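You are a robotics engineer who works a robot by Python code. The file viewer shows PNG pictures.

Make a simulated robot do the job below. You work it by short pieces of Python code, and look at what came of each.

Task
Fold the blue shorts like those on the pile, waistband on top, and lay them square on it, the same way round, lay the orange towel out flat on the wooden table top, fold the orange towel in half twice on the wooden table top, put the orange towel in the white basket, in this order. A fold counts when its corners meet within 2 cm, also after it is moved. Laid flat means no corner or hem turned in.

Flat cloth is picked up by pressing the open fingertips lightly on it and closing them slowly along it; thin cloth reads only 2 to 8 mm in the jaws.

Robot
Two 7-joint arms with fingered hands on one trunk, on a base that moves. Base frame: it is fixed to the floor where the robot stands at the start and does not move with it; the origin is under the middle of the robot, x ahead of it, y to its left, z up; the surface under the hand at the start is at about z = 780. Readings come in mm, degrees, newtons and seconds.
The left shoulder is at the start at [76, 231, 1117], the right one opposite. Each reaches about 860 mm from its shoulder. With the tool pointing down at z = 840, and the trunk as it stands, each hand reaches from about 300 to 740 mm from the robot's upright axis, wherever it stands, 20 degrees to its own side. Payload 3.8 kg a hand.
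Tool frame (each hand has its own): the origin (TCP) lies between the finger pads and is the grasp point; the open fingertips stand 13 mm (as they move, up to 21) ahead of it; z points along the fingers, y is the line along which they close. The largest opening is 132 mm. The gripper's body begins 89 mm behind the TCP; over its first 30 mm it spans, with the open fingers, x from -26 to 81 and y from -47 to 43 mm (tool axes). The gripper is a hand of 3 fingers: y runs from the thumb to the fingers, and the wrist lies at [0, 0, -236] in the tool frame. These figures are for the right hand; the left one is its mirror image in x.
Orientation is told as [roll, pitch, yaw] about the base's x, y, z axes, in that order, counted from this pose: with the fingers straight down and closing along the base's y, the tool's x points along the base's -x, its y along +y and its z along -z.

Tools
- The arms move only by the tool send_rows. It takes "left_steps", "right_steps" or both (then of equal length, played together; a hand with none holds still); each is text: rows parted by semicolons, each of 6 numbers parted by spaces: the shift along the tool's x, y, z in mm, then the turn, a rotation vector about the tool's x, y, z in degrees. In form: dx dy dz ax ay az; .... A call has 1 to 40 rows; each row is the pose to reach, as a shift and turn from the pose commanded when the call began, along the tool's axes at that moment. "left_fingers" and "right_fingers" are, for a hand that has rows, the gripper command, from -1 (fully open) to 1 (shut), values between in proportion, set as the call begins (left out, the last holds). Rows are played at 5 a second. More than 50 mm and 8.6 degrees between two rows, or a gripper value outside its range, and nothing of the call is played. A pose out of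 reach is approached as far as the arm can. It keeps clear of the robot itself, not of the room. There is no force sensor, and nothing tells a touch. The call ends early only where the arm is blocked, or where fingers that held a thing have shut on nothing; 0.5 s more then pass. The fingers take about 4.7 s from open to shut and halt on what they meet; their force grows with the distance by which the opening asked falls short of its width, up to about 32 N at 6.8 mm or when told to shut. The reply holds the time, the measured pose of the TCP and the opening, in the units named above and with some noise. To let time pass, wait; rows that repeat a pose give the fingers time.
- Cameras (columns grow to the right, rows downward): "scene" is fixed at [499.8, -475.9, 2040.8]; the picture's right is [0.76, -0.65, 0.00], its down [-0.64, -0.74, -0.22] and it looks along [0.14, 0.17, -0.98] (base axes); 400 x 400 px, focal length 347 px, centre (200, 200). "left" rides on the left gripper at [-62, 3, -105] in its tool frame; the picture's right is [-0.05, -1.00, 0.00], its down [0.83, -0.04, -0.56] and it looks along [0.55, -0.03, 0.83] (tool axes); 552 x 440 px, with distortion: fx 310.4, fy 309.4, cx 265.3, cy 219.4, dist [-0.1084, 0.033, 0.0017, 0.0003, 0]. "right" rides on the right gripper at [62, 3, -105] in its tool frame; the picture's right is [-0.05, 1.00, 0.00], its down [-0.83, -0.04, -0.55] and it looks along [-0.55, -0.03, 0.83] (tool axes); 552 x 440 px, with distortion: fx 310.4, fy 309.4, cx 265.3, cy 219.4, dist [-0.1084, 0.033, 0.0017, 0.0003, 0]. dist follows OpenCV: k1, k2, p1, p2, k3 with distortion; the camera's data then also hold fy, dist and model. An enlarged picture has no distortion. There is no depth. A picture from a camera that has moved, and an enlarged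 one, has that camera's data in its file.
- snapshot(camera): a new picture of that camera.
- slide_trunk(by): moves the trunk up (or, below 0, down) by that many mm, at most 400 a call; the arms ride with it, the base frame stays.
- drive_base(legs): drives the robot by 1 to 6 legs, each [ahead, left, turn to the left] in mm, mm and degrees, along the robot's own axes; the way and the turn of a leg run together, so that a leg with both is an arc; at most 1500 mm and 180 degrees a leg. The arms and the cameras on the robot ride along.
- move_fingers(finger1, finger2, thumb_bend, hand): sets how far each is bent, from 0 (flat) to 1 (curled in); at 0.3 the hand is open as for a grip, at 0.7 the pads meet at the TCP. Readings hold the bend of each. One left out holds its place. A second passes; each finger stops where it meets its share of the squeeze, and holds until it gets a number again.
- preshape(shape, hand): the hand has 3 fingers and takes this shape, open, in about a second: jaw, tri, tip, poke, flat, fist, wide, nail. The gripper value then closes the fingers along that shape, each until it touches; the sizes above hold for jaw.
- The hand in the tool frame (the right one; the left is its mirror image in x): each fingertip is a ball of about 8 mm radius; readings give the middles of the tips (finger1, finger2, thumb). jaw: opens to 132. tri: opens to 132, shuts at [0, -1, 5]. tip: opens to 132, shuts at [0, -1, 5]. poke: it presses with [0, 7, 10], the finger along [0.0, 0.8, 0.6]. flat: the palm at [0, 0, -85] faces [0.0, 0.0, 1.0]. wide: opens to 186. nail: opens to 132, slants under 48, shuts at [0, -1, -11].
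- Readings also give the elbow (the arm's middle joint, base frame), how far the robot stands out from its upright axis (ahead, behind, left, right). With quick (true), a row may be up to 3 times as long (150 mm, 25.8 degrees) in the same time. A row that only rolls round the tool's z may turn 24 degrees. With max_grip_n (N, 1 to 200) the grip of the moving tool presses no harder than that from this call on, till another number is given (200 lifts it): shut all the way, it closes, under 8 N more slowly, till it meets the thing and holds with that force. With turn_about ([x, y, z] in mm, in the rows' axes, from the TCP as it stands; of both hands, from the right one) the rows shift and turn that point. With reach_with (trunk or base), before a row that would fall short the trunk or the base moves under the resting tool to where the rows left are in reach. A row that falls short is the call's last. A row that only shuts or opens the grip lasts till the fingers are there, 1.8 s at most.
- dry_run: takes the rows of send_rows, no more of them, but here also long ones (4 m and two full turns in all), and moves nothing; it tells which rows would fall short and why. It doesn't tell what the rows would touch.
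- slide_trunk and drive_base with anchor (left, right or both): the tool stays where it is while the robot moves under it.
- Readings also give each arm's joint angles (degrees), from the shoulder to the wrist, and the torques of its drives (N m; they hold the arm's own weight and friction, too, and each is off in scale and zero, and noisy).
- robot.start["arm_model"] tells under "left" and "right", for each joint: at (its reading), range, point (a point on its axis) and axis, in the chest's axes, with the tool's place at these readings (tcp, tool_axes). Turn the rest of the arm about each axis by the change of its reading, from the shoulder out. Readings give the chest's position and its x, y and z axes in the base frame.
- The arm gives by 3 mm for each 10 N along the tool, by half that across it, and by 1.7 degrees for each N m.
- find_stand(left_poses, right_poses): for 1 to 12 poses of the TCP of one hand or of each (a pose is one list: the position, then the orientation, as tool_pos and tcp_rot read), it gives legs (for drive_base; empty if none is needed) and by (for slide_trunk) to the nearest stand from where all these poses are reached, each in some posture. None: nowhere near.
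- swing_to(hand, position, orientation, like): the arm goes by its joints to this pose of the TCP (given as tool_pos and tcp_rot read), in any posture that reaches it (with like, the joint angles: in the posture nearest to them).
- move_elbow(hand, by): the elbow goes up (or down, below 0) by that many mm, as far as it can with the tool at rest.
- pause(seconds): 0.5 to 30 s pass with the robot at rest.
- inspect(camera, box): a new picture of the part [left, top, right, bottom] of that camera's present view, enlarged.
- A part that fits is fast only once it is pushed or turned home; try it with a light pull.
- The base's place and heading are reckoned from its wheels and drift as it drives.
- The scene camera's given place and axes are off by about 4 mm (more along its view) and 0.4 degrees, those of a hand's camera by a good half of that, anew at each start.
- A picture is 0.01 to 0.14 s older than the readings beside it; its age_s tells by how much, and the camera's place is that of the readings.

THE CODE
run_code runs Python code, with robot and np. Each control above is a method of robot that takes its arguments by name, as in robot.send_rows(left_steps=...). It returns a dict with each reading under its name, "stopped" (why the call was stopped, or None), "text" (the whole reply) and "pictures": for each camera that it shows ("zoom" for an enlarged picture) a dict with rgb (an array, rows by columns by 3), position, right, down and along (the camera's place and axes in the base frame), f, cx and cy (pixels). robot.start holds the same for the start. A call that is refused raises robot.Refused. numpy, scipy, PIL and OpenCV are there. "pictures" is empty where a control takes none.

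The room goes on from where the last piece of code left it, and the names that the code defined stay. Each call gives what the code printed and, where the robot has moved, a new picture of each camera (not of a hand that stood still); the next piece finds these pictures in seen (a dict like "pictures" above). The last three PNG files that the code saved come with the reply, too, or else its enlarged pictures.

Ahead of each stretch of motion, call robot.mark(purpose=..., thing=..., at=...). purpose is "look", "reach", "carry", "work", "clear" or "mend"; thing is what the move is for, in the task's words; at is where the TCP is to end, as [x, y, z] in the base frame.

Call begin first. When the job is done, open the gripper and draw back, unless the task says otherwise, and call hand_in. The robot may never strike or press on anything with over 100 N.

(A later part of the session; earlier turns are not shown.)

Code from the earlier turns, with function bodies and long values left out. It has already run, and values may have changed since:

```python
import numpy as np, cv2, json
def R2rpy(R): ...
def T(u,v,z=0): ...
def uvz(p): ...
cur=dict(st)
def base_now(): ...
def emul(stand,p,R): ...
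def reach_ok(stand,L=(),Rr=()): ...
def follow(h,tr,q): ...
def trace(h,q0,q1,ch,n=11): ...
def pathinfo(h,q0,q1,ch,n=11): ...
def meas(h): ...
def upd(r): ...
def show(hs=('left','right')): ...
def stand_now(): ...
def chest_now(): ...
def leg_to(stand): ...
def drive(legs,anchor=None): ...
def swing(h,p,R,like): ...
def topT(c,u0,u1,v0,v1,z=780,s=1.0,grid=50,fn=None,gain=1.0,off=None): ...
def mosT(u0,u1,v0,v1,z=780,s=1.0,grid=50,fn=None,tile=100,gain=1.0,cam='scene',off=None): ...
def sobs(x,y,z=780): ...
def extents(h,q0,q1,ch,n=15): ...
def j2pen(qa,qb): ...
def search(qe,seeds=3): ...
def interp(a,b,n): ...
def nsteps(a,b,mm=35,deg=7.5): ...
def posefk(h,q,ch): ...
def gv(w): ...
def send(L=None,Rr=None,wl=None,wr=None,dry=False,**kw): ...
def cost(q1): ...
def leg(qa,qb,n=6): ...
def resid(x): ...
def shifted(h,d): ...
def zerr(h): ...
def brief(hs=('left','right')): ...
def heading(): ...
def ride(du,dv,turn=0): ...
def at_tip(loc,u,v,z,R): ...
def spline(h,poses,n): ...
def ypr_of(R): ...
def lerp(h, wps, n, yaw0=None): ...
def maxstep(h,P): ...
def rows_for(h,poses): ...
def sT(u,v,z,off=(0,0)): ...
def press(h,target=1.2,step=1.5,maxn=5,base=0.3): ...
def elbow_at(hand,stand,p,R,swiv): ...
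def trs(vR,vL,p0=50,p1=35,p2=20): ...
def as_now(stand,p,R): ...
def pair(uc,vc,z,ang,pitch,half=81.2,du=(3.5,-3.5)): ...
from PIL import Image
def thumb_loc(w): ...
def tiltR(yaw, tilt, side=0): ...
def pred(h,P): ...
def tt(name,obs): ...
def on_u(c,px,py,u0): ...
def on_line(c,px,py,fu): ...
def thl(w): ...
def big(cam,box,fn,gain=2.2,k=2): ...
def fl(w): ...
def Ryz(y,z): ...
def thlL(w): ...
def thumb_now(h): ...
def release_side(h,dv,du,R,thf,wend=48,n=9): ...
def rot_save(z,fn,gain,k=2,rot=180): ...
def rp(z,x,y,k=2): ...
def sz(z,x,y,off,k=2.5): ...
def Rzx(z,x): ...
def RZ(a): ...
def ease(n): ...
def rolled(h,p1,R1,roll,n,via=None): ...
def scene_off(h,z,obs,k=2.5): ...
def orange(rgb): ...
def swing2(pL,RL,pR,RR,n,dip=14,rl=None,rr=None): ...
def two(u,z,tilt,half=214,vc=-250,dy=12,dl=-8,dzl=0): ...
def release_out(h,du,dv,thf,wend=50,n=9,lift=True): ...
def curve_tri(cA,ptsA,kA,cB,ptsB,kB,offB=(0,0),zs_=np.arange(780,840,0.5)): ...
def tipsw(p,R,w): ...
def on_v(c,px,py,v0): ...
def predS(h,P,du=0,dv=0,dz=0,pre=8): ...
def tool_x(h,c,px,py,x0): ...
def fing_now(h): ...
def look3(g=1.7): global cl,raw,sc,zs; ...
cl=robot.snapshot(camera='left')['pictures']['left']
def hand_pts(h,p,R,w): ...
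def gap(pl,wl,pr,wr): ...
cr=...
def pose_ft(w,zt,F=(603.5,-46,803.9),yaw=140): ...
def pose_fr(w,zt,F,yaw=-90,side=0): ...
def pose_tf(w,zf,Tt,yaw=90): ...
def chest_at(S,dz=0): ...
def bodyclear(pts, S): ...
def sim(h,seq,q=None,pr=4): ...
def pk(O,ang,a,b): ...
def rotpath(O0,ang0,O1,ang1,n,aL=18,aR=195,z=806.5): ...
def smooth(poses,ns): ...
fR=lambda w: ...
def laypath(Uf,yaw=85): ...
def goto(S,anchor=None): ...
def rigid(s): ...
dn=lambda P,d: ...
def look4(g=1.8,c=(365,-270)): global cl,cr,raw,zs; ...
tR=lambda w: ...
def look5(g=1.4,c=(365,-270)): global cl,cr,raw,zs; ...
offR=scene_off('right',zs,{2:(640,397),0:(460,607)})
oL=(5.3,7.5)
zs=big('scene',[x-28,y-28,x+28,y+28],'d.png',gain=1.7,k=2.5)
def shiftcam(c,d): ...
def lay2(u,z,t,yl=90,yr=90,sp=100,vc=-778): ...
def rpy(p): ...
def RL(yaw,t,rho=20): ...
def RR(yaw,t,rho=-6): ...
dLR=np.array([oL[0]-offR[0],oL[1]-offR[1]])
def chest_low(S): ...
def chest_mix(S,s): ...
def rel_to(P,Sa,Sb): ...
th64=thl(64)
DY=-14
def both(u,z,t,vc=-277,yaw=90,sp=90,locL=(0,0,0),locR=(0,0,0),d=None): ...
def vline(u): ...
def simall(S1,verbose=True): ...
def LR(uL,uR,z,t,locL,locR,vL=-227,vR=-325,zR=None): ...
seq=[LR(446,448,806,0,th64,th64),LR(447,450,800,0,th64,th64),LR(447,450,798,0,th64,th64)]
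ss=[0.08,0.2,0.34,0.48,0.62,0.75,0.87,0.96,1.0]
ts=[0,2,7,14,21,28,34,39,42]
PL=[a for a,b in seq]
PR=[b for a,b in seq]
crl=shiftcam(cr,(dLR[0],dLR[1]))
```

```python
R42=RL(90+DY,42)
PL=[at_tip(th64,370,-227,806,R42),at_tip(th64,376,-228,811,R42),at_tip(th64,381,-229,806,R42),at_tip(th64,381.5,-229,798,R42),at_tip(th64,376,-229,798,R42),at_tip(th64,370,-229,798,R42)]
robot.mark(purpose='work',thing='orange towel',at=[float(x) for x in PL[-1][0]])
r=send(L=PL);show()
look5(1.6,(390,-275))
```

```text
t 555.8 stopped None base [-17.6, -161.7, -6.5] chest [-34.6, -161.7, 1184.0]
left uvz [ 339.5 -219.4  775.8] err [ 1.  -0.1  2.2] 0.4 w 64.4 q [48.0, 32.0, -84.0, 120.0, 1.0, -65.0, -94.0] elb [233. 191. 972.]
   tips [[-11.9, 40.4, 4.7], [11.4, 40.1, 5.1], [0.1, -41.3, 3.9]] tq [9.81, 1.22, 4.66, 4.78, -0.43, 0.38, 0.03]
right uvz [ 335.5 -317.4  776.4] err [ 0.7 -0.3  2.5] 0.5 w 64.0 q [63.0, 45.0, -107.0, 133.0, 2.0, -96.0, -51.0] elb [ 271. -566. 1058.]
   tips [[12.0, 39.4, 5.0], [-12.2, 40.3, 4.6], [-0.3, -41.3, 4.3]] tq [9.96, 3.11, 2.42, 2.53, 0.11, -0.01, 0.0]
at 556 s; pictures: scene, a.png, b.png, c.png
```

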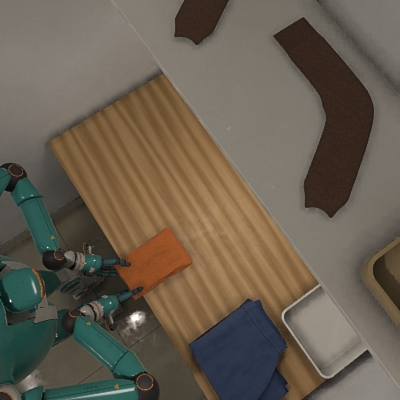

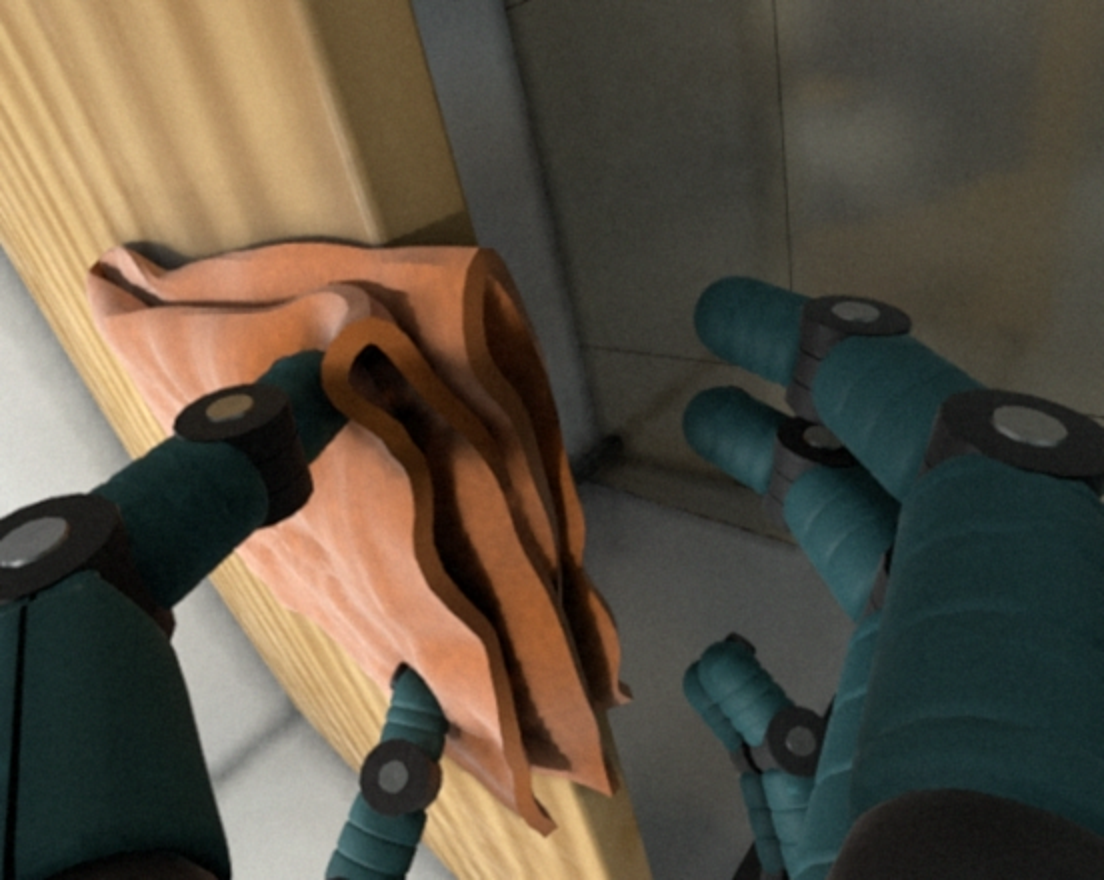

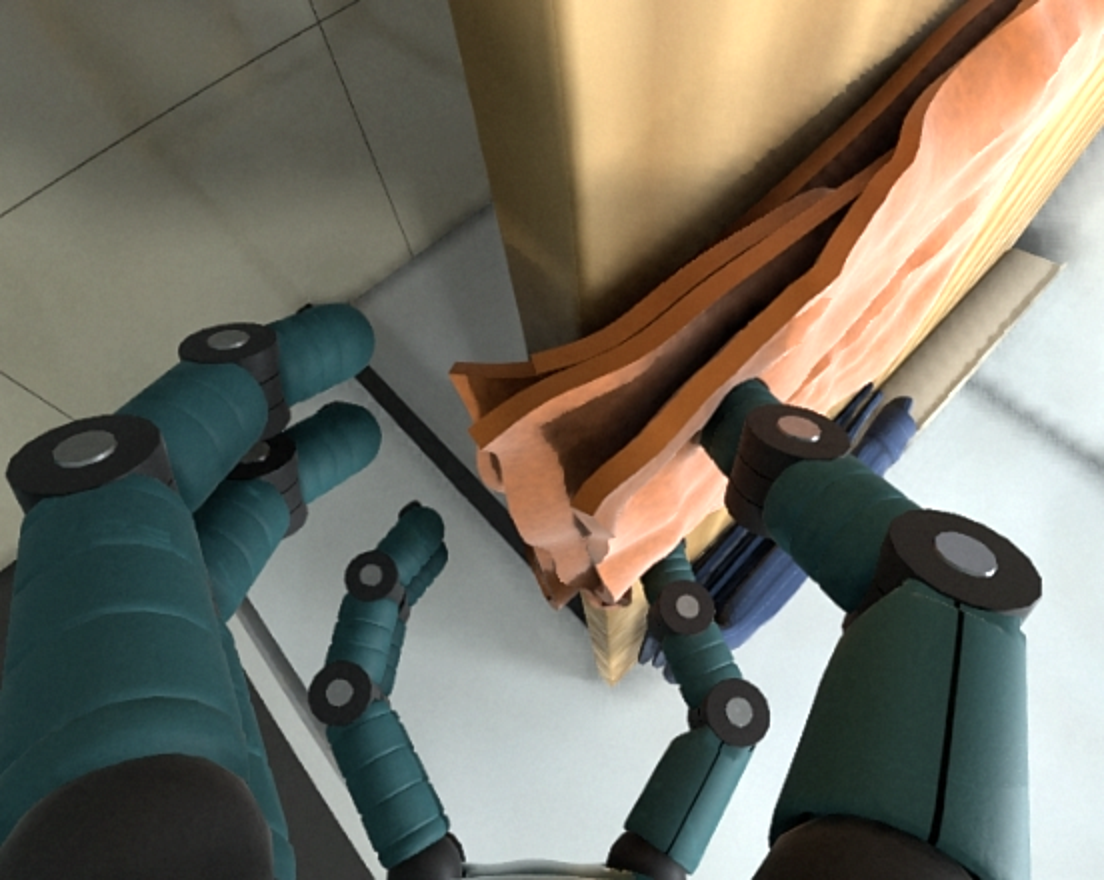

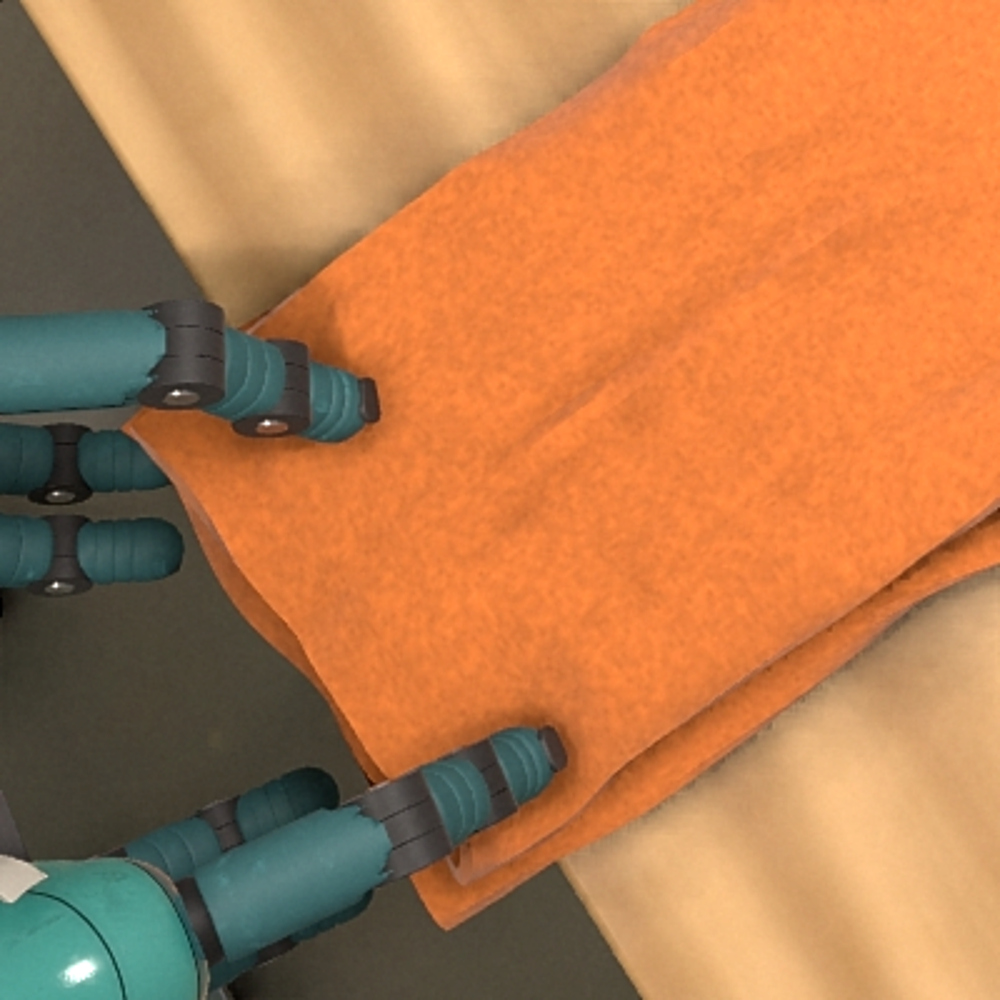

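```python
print('L1',on_v(cl,452/2,368/2,-207),'L2',on_v(cl,533/2,355/2,-200),'L3',on_v(cl,472/2,430/2,-200),'L4',on_v(cl,575/2,492/2,-205))
ws=[max(14,64-5.6*(i+1)) for i in range(10)]
ts=[45,48,50.5,52,52.5,52,49,45,41,39]
PL=[];PR=[]
for i,(w,t) in enumerate(zip(ws,ts)):
    s=(i+1)/10
    PL.append(at_tip(thl(w),370-3*s,-229,798+1.0*s*s,RL(90+DY,t)));PR.append(at_tip(thl(w),367,-325,798+1.0*s*s,RR(90+DY,t)))
for a,b,w in zip(PL,PR,ws):
    print(round(w),[uvz(a[0]+a[1]@np.array([x,w/2+8,5.])).round().tolist() for x in(-12,12)],[uvz(b[0]+b[1]@np.array([x,w/2+8,5.])).round().tolist() for x in(-12,12)])
r=send(L=PL,Rr=PR,dry=True);pred('right',PR)
```

```text
L1 [331.0, -207.0, 766.0] L2 [340.0, -200.0, 779.0] L3 [324.0, -200.0, 782.0] L4 [329.0, -205.0, 800.0]
58 [[324.0, -206.0, 741.0], [313.0, -226.0, 747.0]] [[318.0, -300.0, 745.0], [314.0, -324.0, 743.0]]
53 [[331.0, -208.0, 743.0], [319.0, -228.0, 749.0]] [[324.0, -302.0, 747.0], [320.0, -325.0, 745.0]]
47 [[336.0, -209.0, 746.0], [324.0, -229.0, 751.0]] [[330.0, -303.0, 749.0], [326.0, -327.0, 747.0]]
42 [[340.0, -210.0, 749.0], [329.0, -230.0, 754.0]] [[335.0, -304.0, 753.0], [331.0, -328.0, 751.0]]
36 [[344.0, -211.0, 753.0], [332.0, -231.0, 758.0]] [[338.0, -305.0, 757.0], [335.0, -329.0, 755.0]]
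30 [[347.0, -212.0, 758.0], [335.0, -232.0, 763.0]] [[341.0, -306.0, 762.0], [337.0, -329.0, 760.0]]
25 [[348.0, -212.0, 764.0], [336.0, -233.0, 769.0]] [[343.0, -306.0, 767.0], [339.0, -330.0, 766.0]]
19 [[349.0, -213.0, 770.0], [338.0, -233.0, 776.0]] [[345.0, -307.0, 774.0], [341.0, -330.0, 772.0]]
14 [[351.0, -213.0, 775.0], [340.0, -234.0, 781.0]] [[347.0, -307.0, 779.0], [343.0, -331.0, 777.0]]
14 [[350.0, -213.0, 776.0], [339.0, -234.0, 782.0]] [[346.0, -307.0, 780.0], [342.0, -331.0, 778.0]]
every row is in reach
left fingertips at the last pose, as now bent (base frame): [[305.0, -245.0, 762.0], [292.0, -264.0, 768.0], [358.0, -276.0, 817.0]]
right fingertips at the last pose, as now bent (base frame): [[285.0, -361.0, 764.0], [292.0, -338.0, 766.0], [347.0, -371.0, 817.0]]
right [ 338. -318.  774.] [  62.   43. -108.  132.   -0.  -98.  -50.] 0.0 elb [ 270. -561. 1052.]
right [ 341. -319.  775.] [  61.   42. -109.  131.   -4. -100.  -50.] 0.0 elb [ 270. -556. 1046.]
right [ 344. -319.  776.] [  61.   41. -110.  130.   -6. -102.  -50.] 0.0 elb [ 269. -553. 1042.]
right [ 346. -320.  777.] [  61.   41. -111.  130.   -8. -103.  -50.] 0.0 elb [ 269. -551. 1040.]
right [ 348. -320.  780.] [  61.   41. -111.  130.   -8. -103.  -50.] 0.0 elb [ 270. -551. 1041.]
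right [ 349. -321.  782.] [  62.   42. -111.  130.   -7. -102.  -50.] 0.0 elb [ 271. -553. 1044.]
right [ 350. -321.  785.] [  63.   43. -109.  132.   -3. -100.  -50.] 0.0 elb [ 273. -559. 1054.]
right [ 351. -321.  789.] [  64.   46. -107.  133.    2.  -96.  -51.] 0.0 elb [ 275. -567. 1067.]
right [ 353. -321.  792.] [  66.   48. -105.  134.    8.  -92.  -52.] 0.0 elb [ 276. -574. 1081.]
right [ 352. -321.  792.] [  66.   49. -104.  134.   10.  -91.  -53.] 0.0 elb [ 276. -577. 1086.]
right [ 352. -321.  792.] [  66.   49. -104.  134.   10.  -91.  -53.] 0.0 elb [ 276. -577. 1086.]
at 556 s; pictures: scene
```

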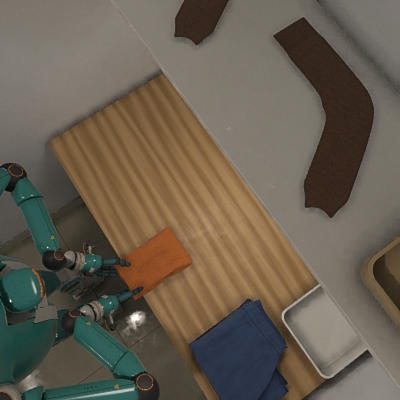

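```python
robot.mark(purpose='reach',thing='orange towel',at=[float(x) for x in PR[-1][0]])
r=send(L=PL,Rr=PR,wl=14,wr=14,max_grip_n=10);show()
look5(1.6,(390,-275))
```

```text
t 558.3 stopped None base [-17.6, -161.8, -6.5] chest [-34.4, -161.9, 1183.8]
left uvz [ 352.5 -224.1  793.4] err [-0.6 -0.5  1.3] 0.2 w 19.5 q [52.0, 32.0, -81.0, 120.0, 10.0, -66.0, -95.0] elb [253. 185. 989.]
   tips [[-12.4, 14.6, 4.0], [12.0, 13.2, 4.3], [0.0, -17.1, 3.1]] tq [11.94, 1.02, 5.85, 4.5, -0.89, -0.14, -0.06]
right uvz [ 353.1 -321.4  794.4] err [0.6 0.  2. ] 0.4 w 19.1 q [67.0, 49.0, -104.0, 135.0, 10.0, -91.0, -52.0] elb [ 277. -577. 1087.]
   tips [[12.0, 9.5, 3.1], [-11.9, 10.3, 3.5], [-0.4, -18.9, 3.0]] tq [12.2, 3.45, 3.4, 2.48, -0.21, -0.16, -0.01]
at 558 s; pictures: scene, right, left, a.png, b.png, c.png
```

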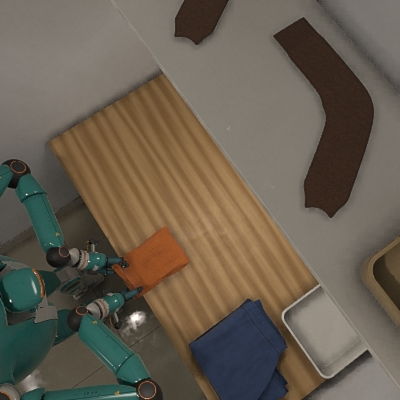

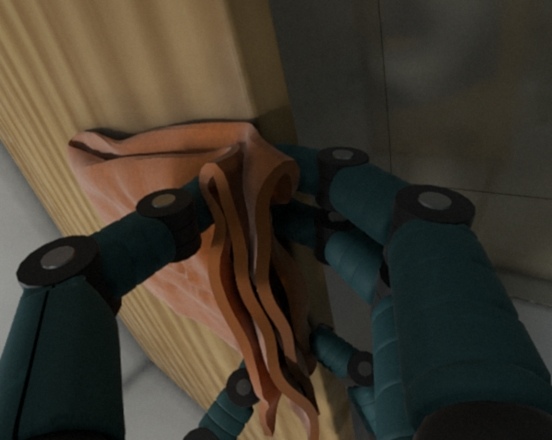

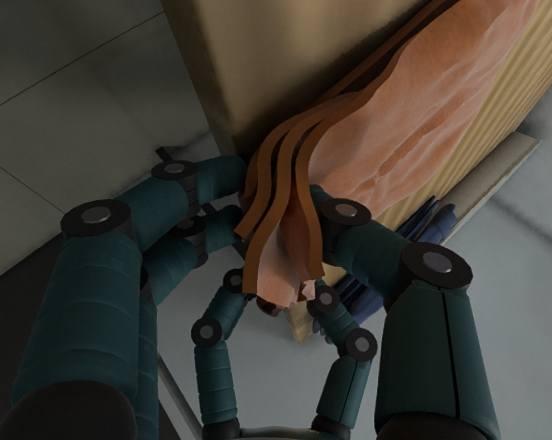

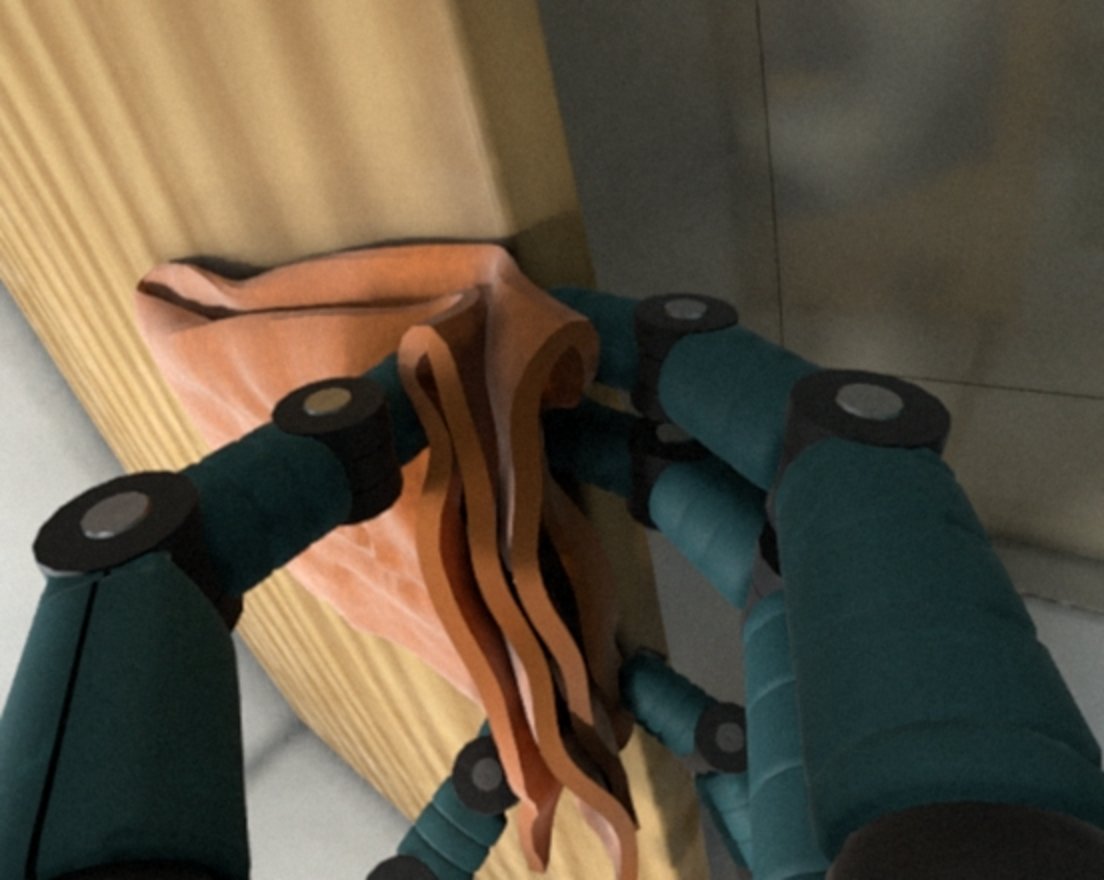

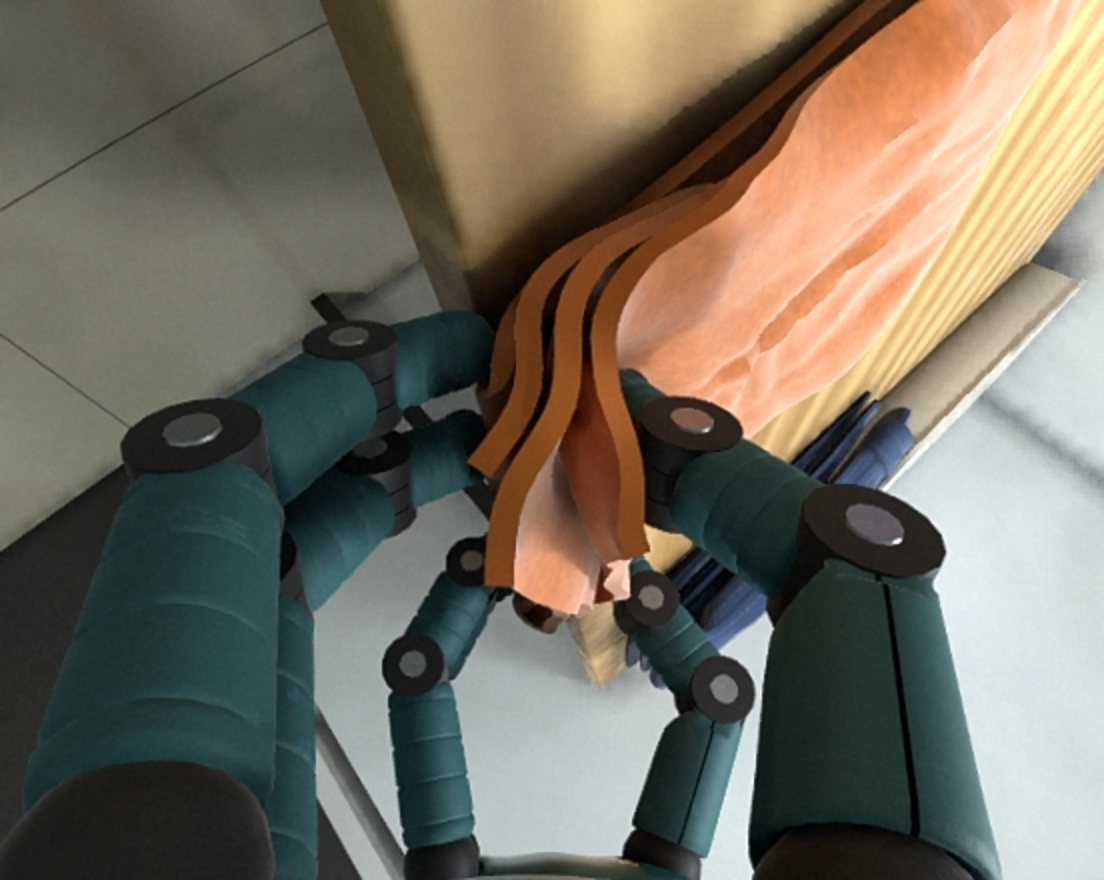

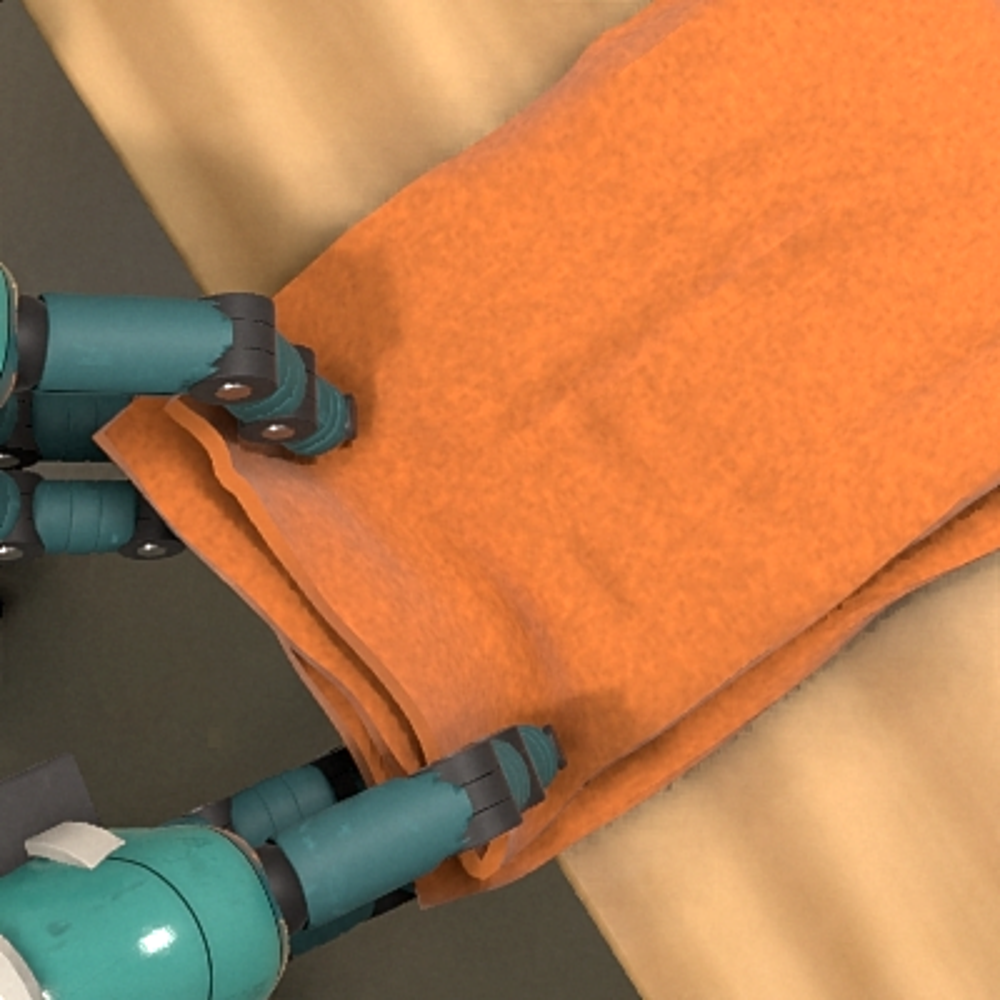

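```python
zl=big('left',[200,130,350,320],'b.png',gain=2.6,k=2.5)
zr=big('right',[180,110,370,440],'a.png',gain=2.4,k=2.5)
mosT(290,600,-400,-150,z=800,s=3.5,fn='c.png',gain=1.5)
```

```text
at 558 s; pictures: b.png, a.png, c.png
```

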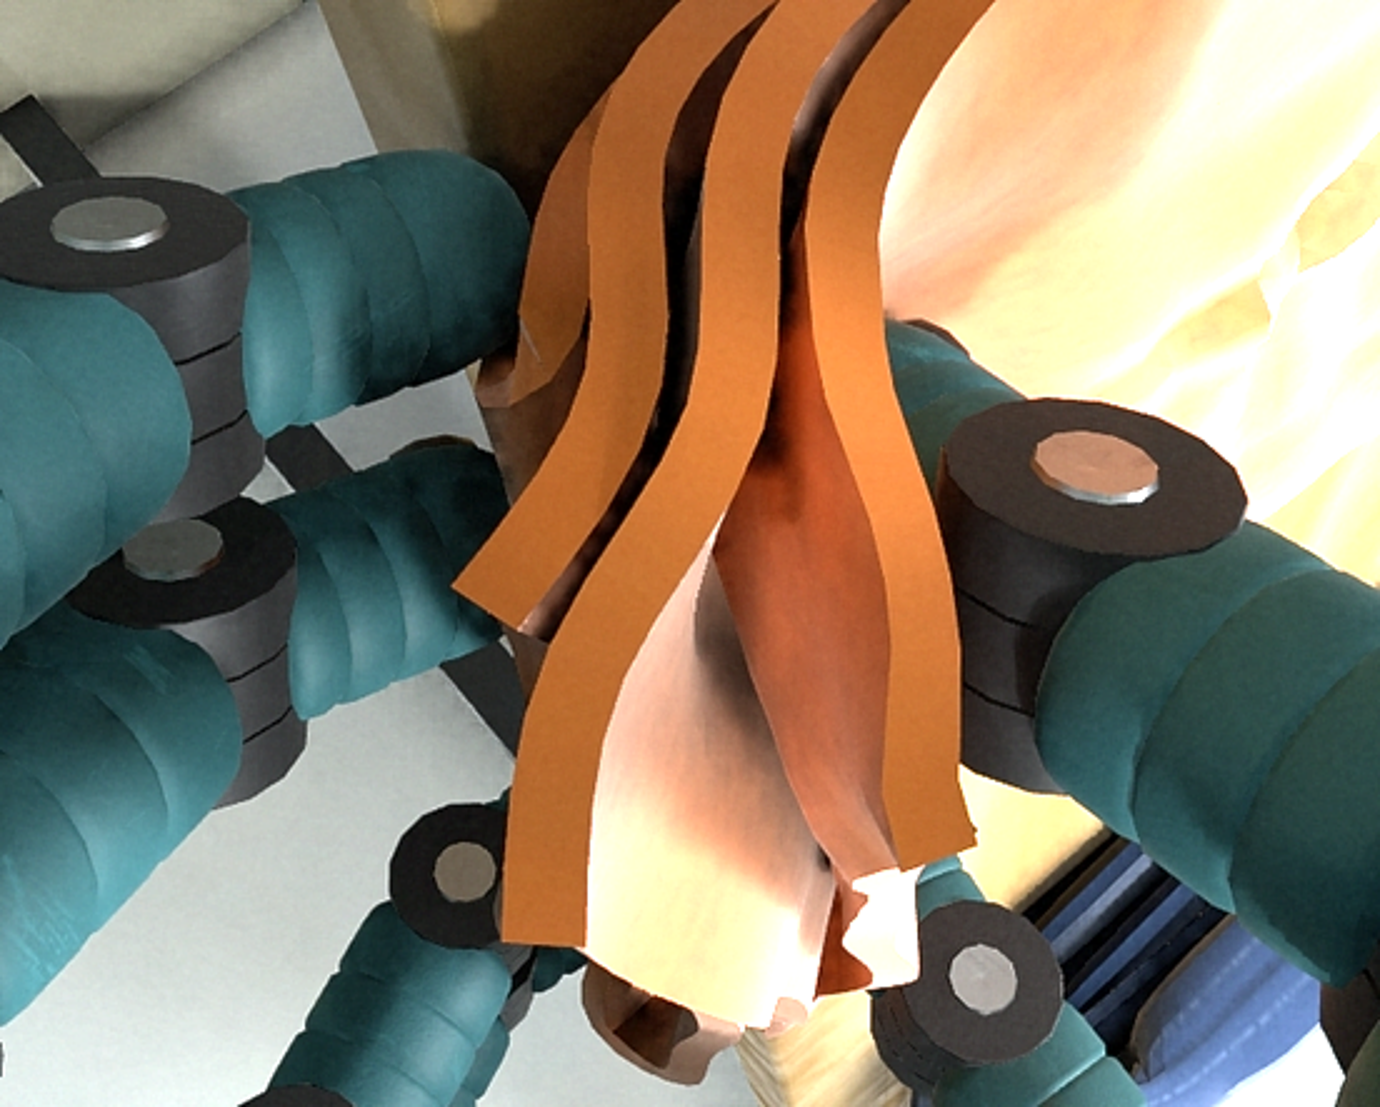

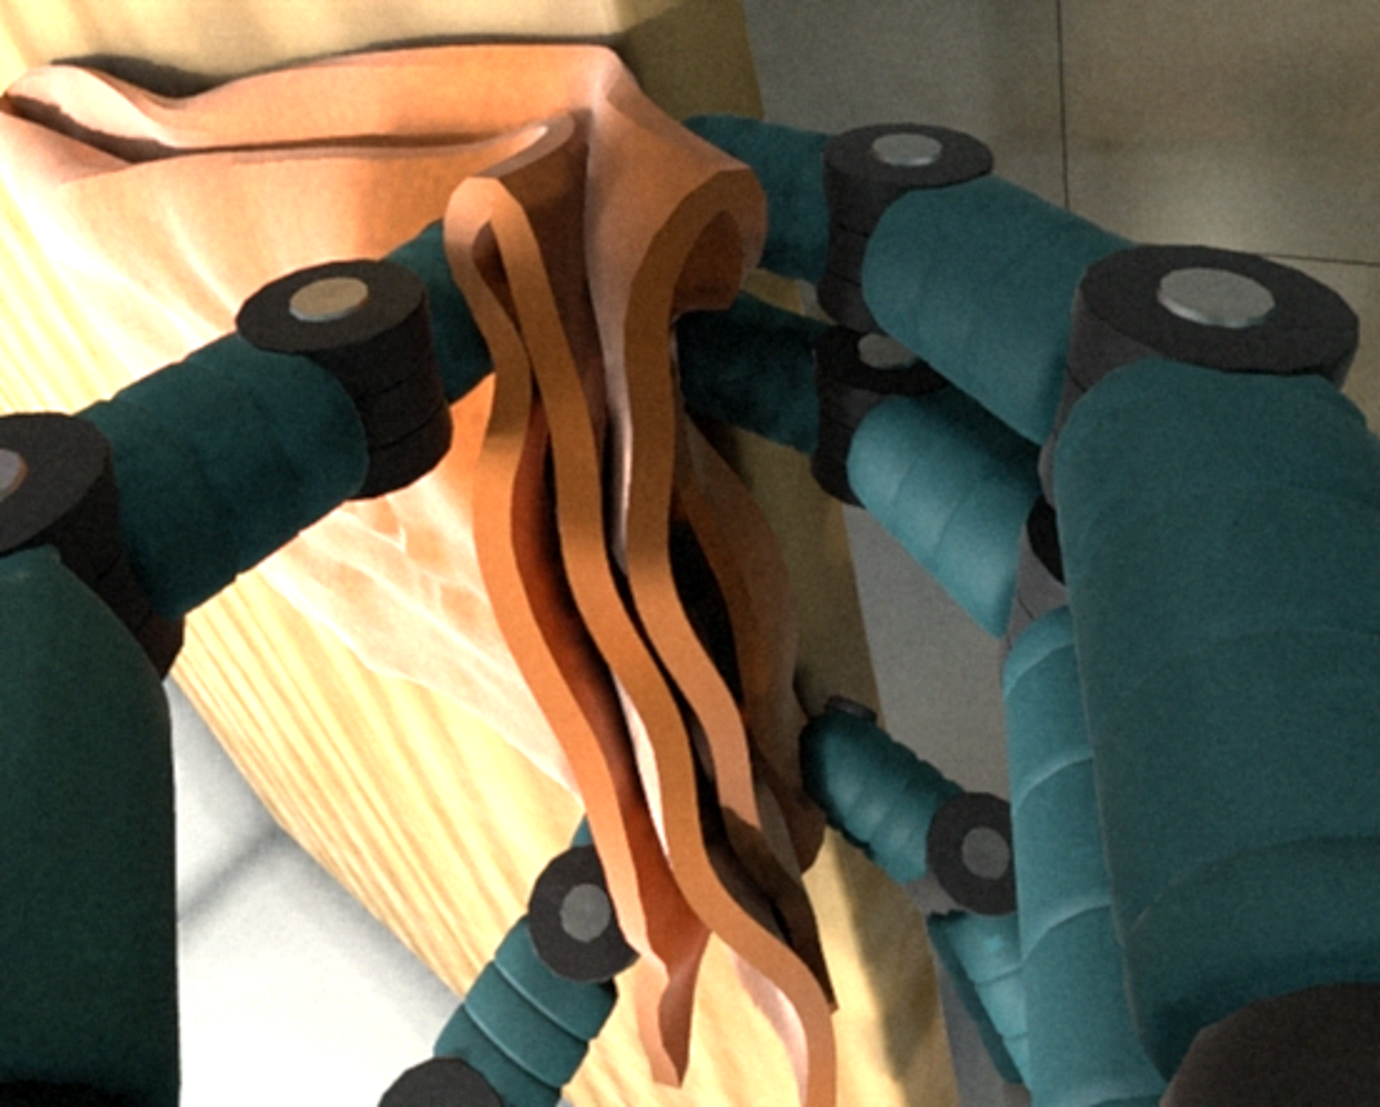

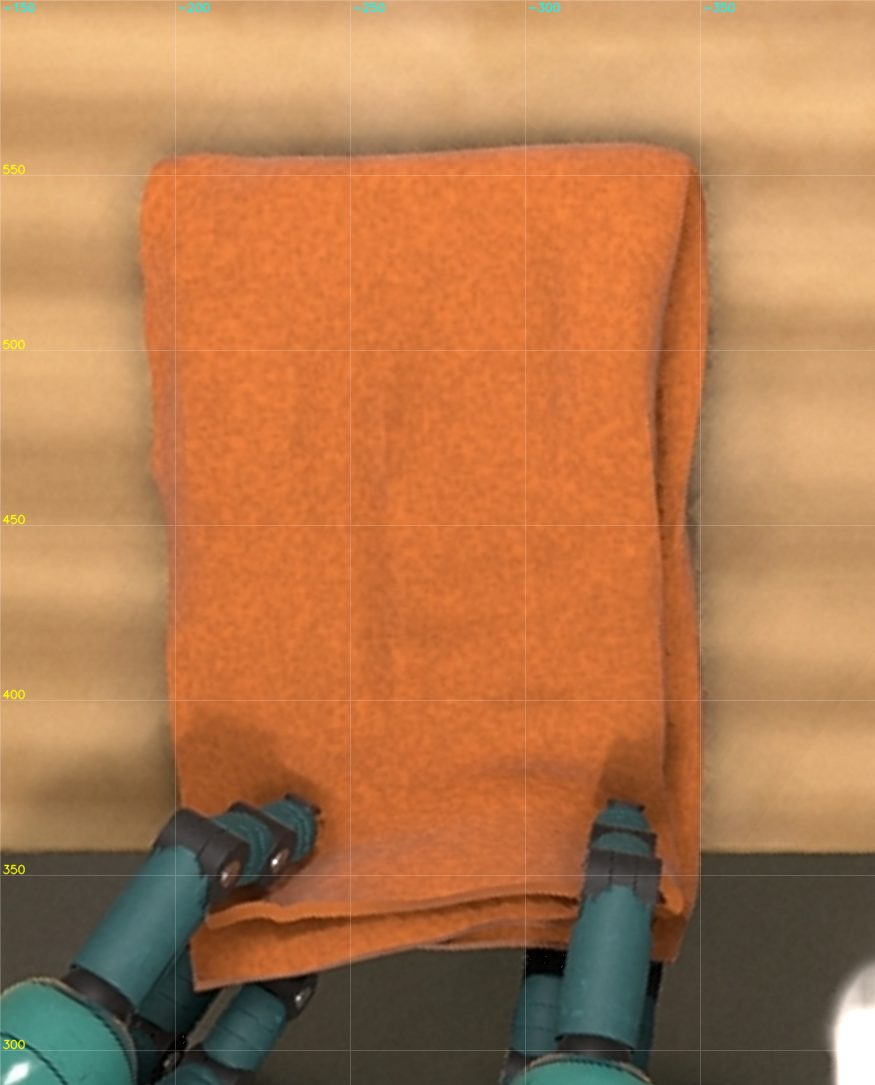

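```python
k=2.5
oLn=scene_off('left',zs,{2:(322,430)}) if False else None
L3=tt('L3',[(zl,586/k,945/k),sz(zs,94,437,oL)])
L4=tt('L4',[(zl,900/k,868/k),sz(zs,168,405,oL)])
print(on_v(zl,490/k,606/k,-199),on_v(zl,490/k,606/k,-203),'L2')
print(on_v(zl,510/k,392/k,-207),on_v(zl,510/k,392/k,-211),'L1')
p,R=meas('left')
for n,P in [('L3',L3),('L4',L4),('L2',on_v(zl,490/k,606/k,-201)),('L1',on_v(zl,510/k,392/k,-208))]:
    print(n,(R.T@(T(*P)-p)).round(1))
for t_ in cur['left_fingertips']: print(uvz(p+R@np.array(t_)).round(1))
pr_,Rr_=meas('right')
for t_ in cur['right_fingertips']: print(uvz(pr_+Rr_@np.array(t_)).round(1))
```

```text
L3 [ 327.4 -203.   825.6] [0.1 0.1]
L4 [ 344.2 -207.8  831. ] [2.3 2.3]
[334.0, -199.0, 810.0] [334.0, -203.0, 808.0] L2
[344.0, -207.0, 796.0] [345.0, -211.0, 793.0] L1
L3 [  1.2   2.7 -45.9]
L4 [ -0.6 -14.3 -39.3]
L2 [ -7.8   8.5 -31.4]
L1 [ -9.8   8.5 -13. ]
[ 348.9 -212.6  778. ]
[ 339.5 -234.   785.1]
[ 367.  -228.8  801.9]
[ 345.8 -331.5  785. ]
[ 349.7 -307.9  786.2]
[ 369.2 -324.7  804.1]
at 558 s; pictures: none, as the robot has not moved
```

```python
ws=[20,25.5,31,36,36]
PL=[at_tip(thl(w),367,-229,799,RL(90+DY,39)) for w in ws];PR=[at_tip(thl(w),367,-325,799,RR(90+DY,39)) for w in ws]
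robot.mark(purpose='mend',thing='orange towel',at=[float(x) for x in PR[-1][0]])
r=send(L=PL,Rr=PR,wl=36,wr=36);show()
look5(1.6,(390,-275))
```

```text
t 559.8 stopped None base [-17.5, -161.8, -6.5] chest [-34.3, -161.9, 1183.7]
left uvz [ 345.5 -221.9  786.6] err [ 0.7 -0.3  1.4] 0.3 w 36.4 q [51.0, 32.0, -82.0, 120.0, 8.0, -66.0, -95.0] elb [247. 187. 984.]
   tips [[-12.1, 25.4, 4.9], [12.2, 25.1, 4.8], [-0.9, -27.7, 3.9]] tq [9.89, 0.0, 4.6, 5.21, -0.47, 0.31, 0.05]
right uvz [ 345.6 -319.5  787.7] err [ 1.5 -0.2  2.2] 0.5 w 32.3 q [66.0, 47.0, -105.0, 134.0, 9.0, -92.0, -52.0] elb [ 277. -573. 1079.]
   tips [[12.0, 19.1, 2.7], [-11.8, 18.8, 3.4], [0.1, -21.8, 3.6]] tq [11.02, 3.24, 2.69, 2.91, 0.16, 0.16, -0.01]
at 560 s; pictures: scene, right, left, a.png, b.png, c.png
```

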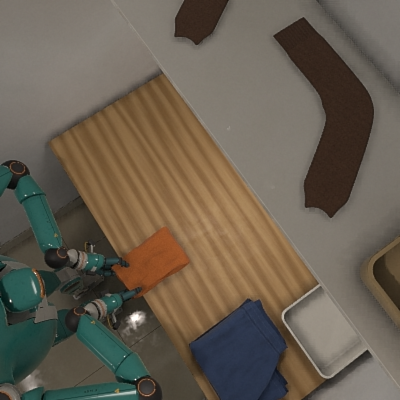

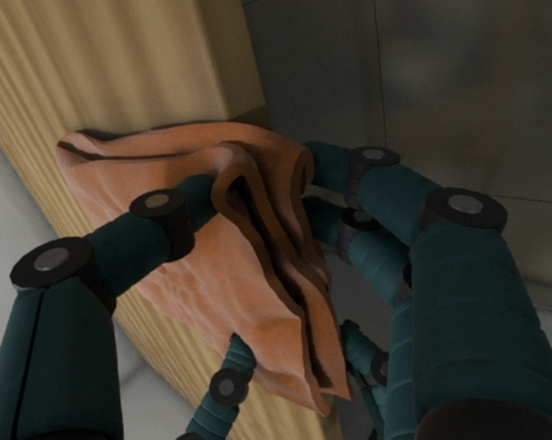

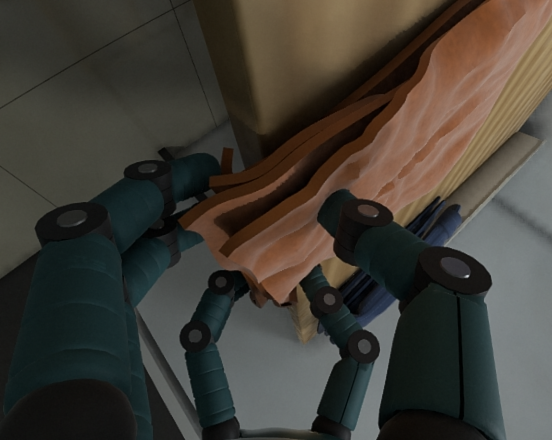

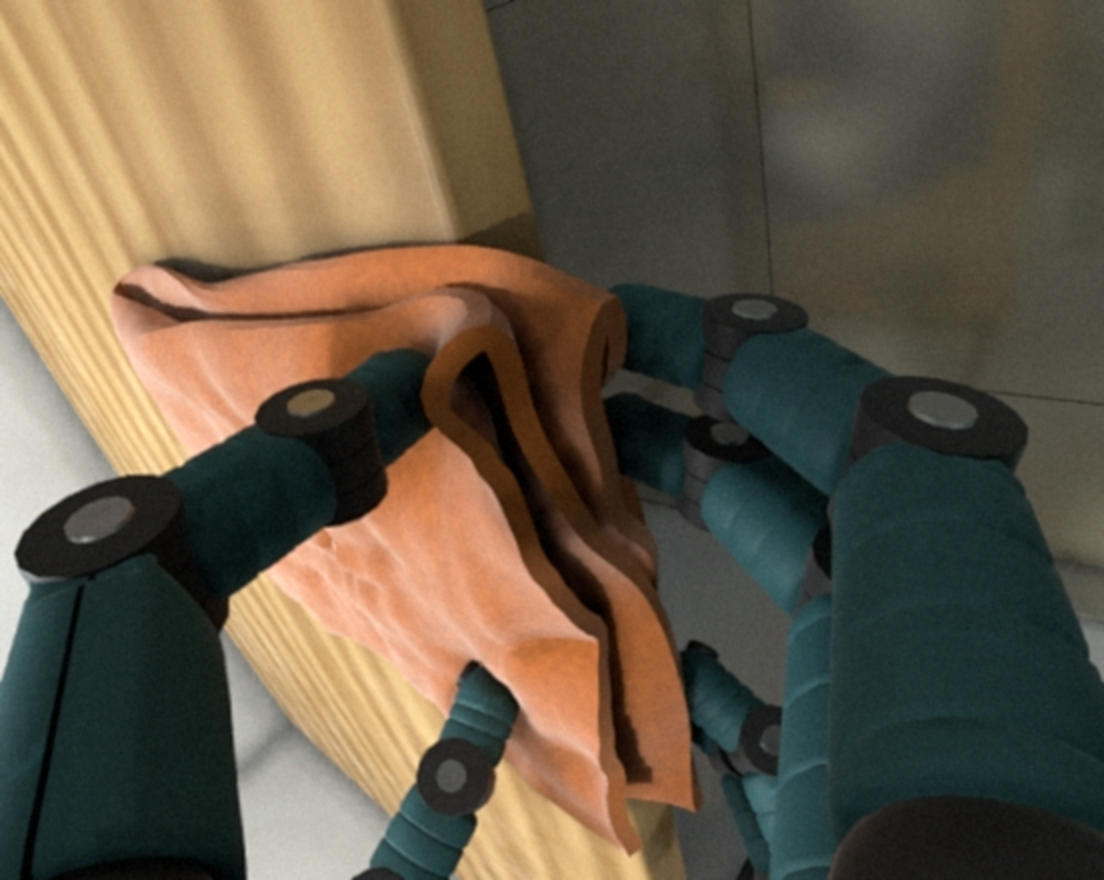

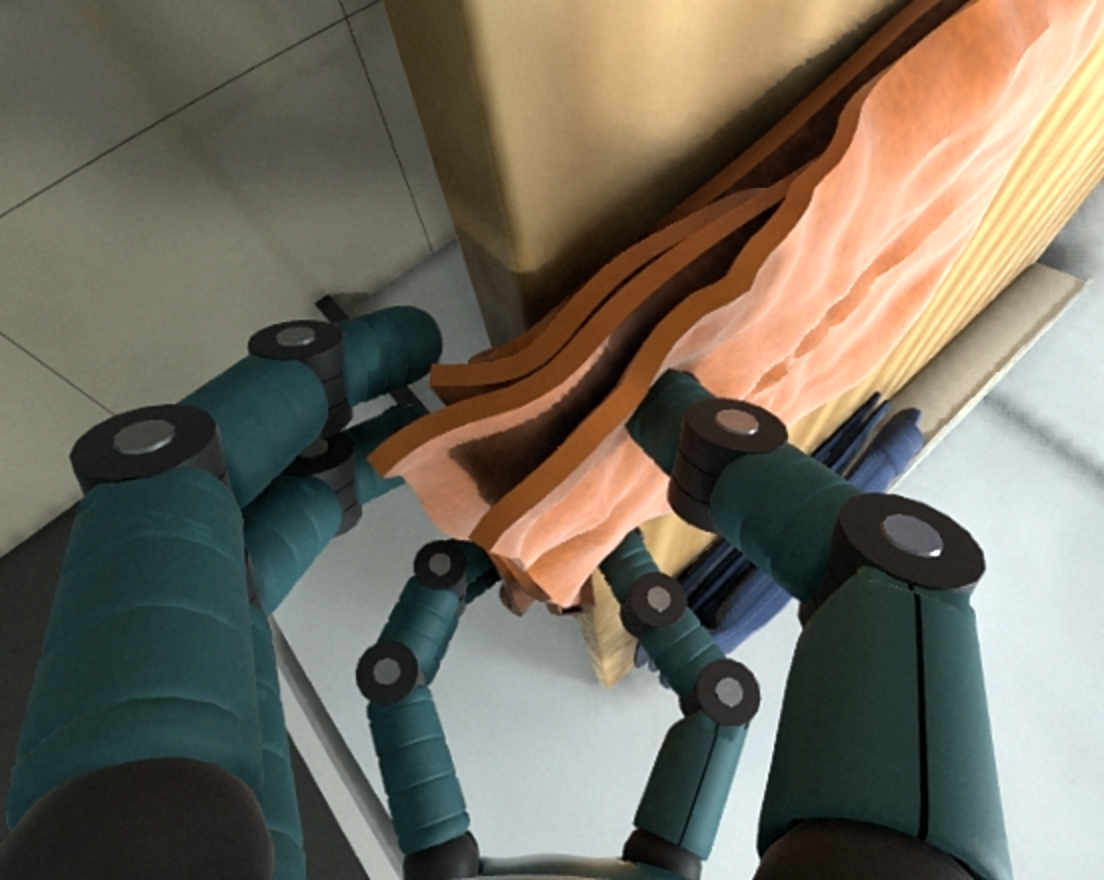

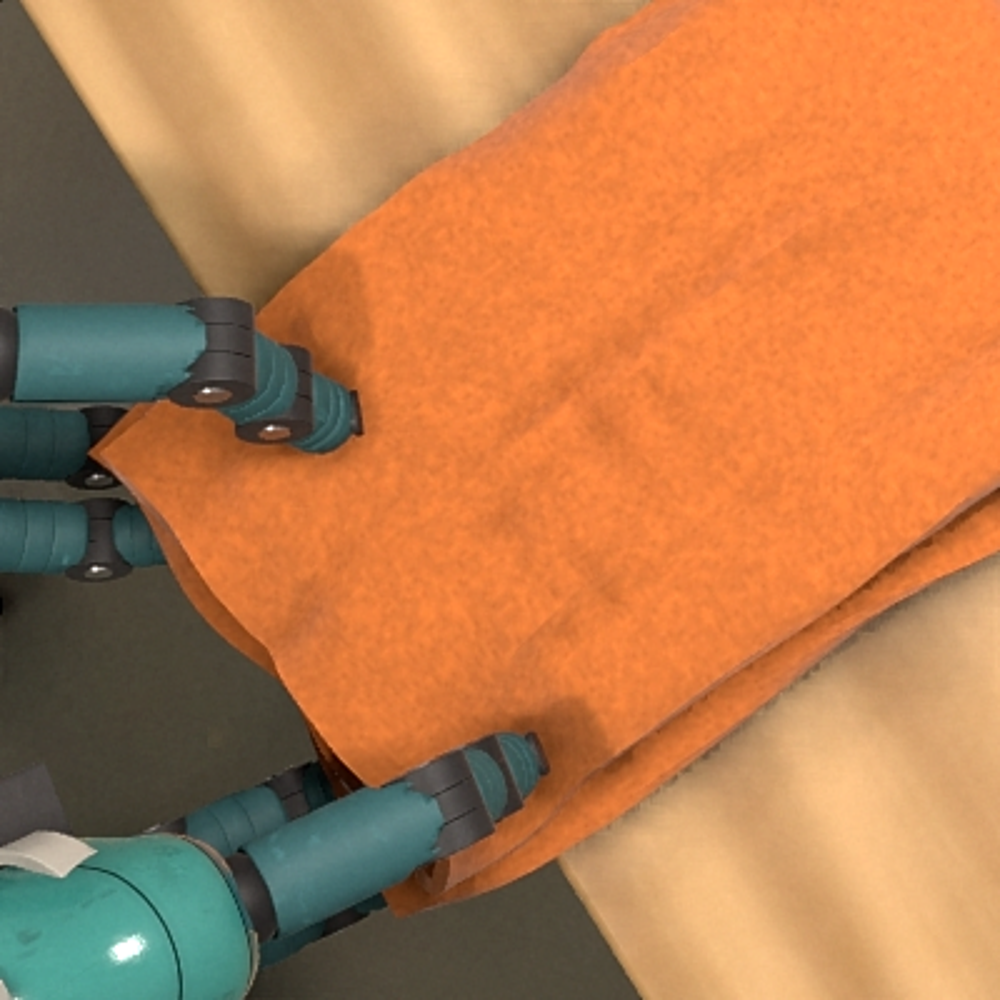

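```python
Image.fromarray(np.clip(seen['left']['rgb'][110:290,160:340]*2.2,0,255).astype(np.uint8)).resize((900,900),Image.BICUBIC).save('c.png')
print(seen['left'].get('age_s'))
zl=big('left',[170,120,310,290],'b.png',gain=2.8,k=2.5)
zr=big('right',[250,110,400,440],'a.png',gain=2.6,k=2.5)
```

```text
0.038
at 560 s; pictures: c.png, b.png, a.png
```

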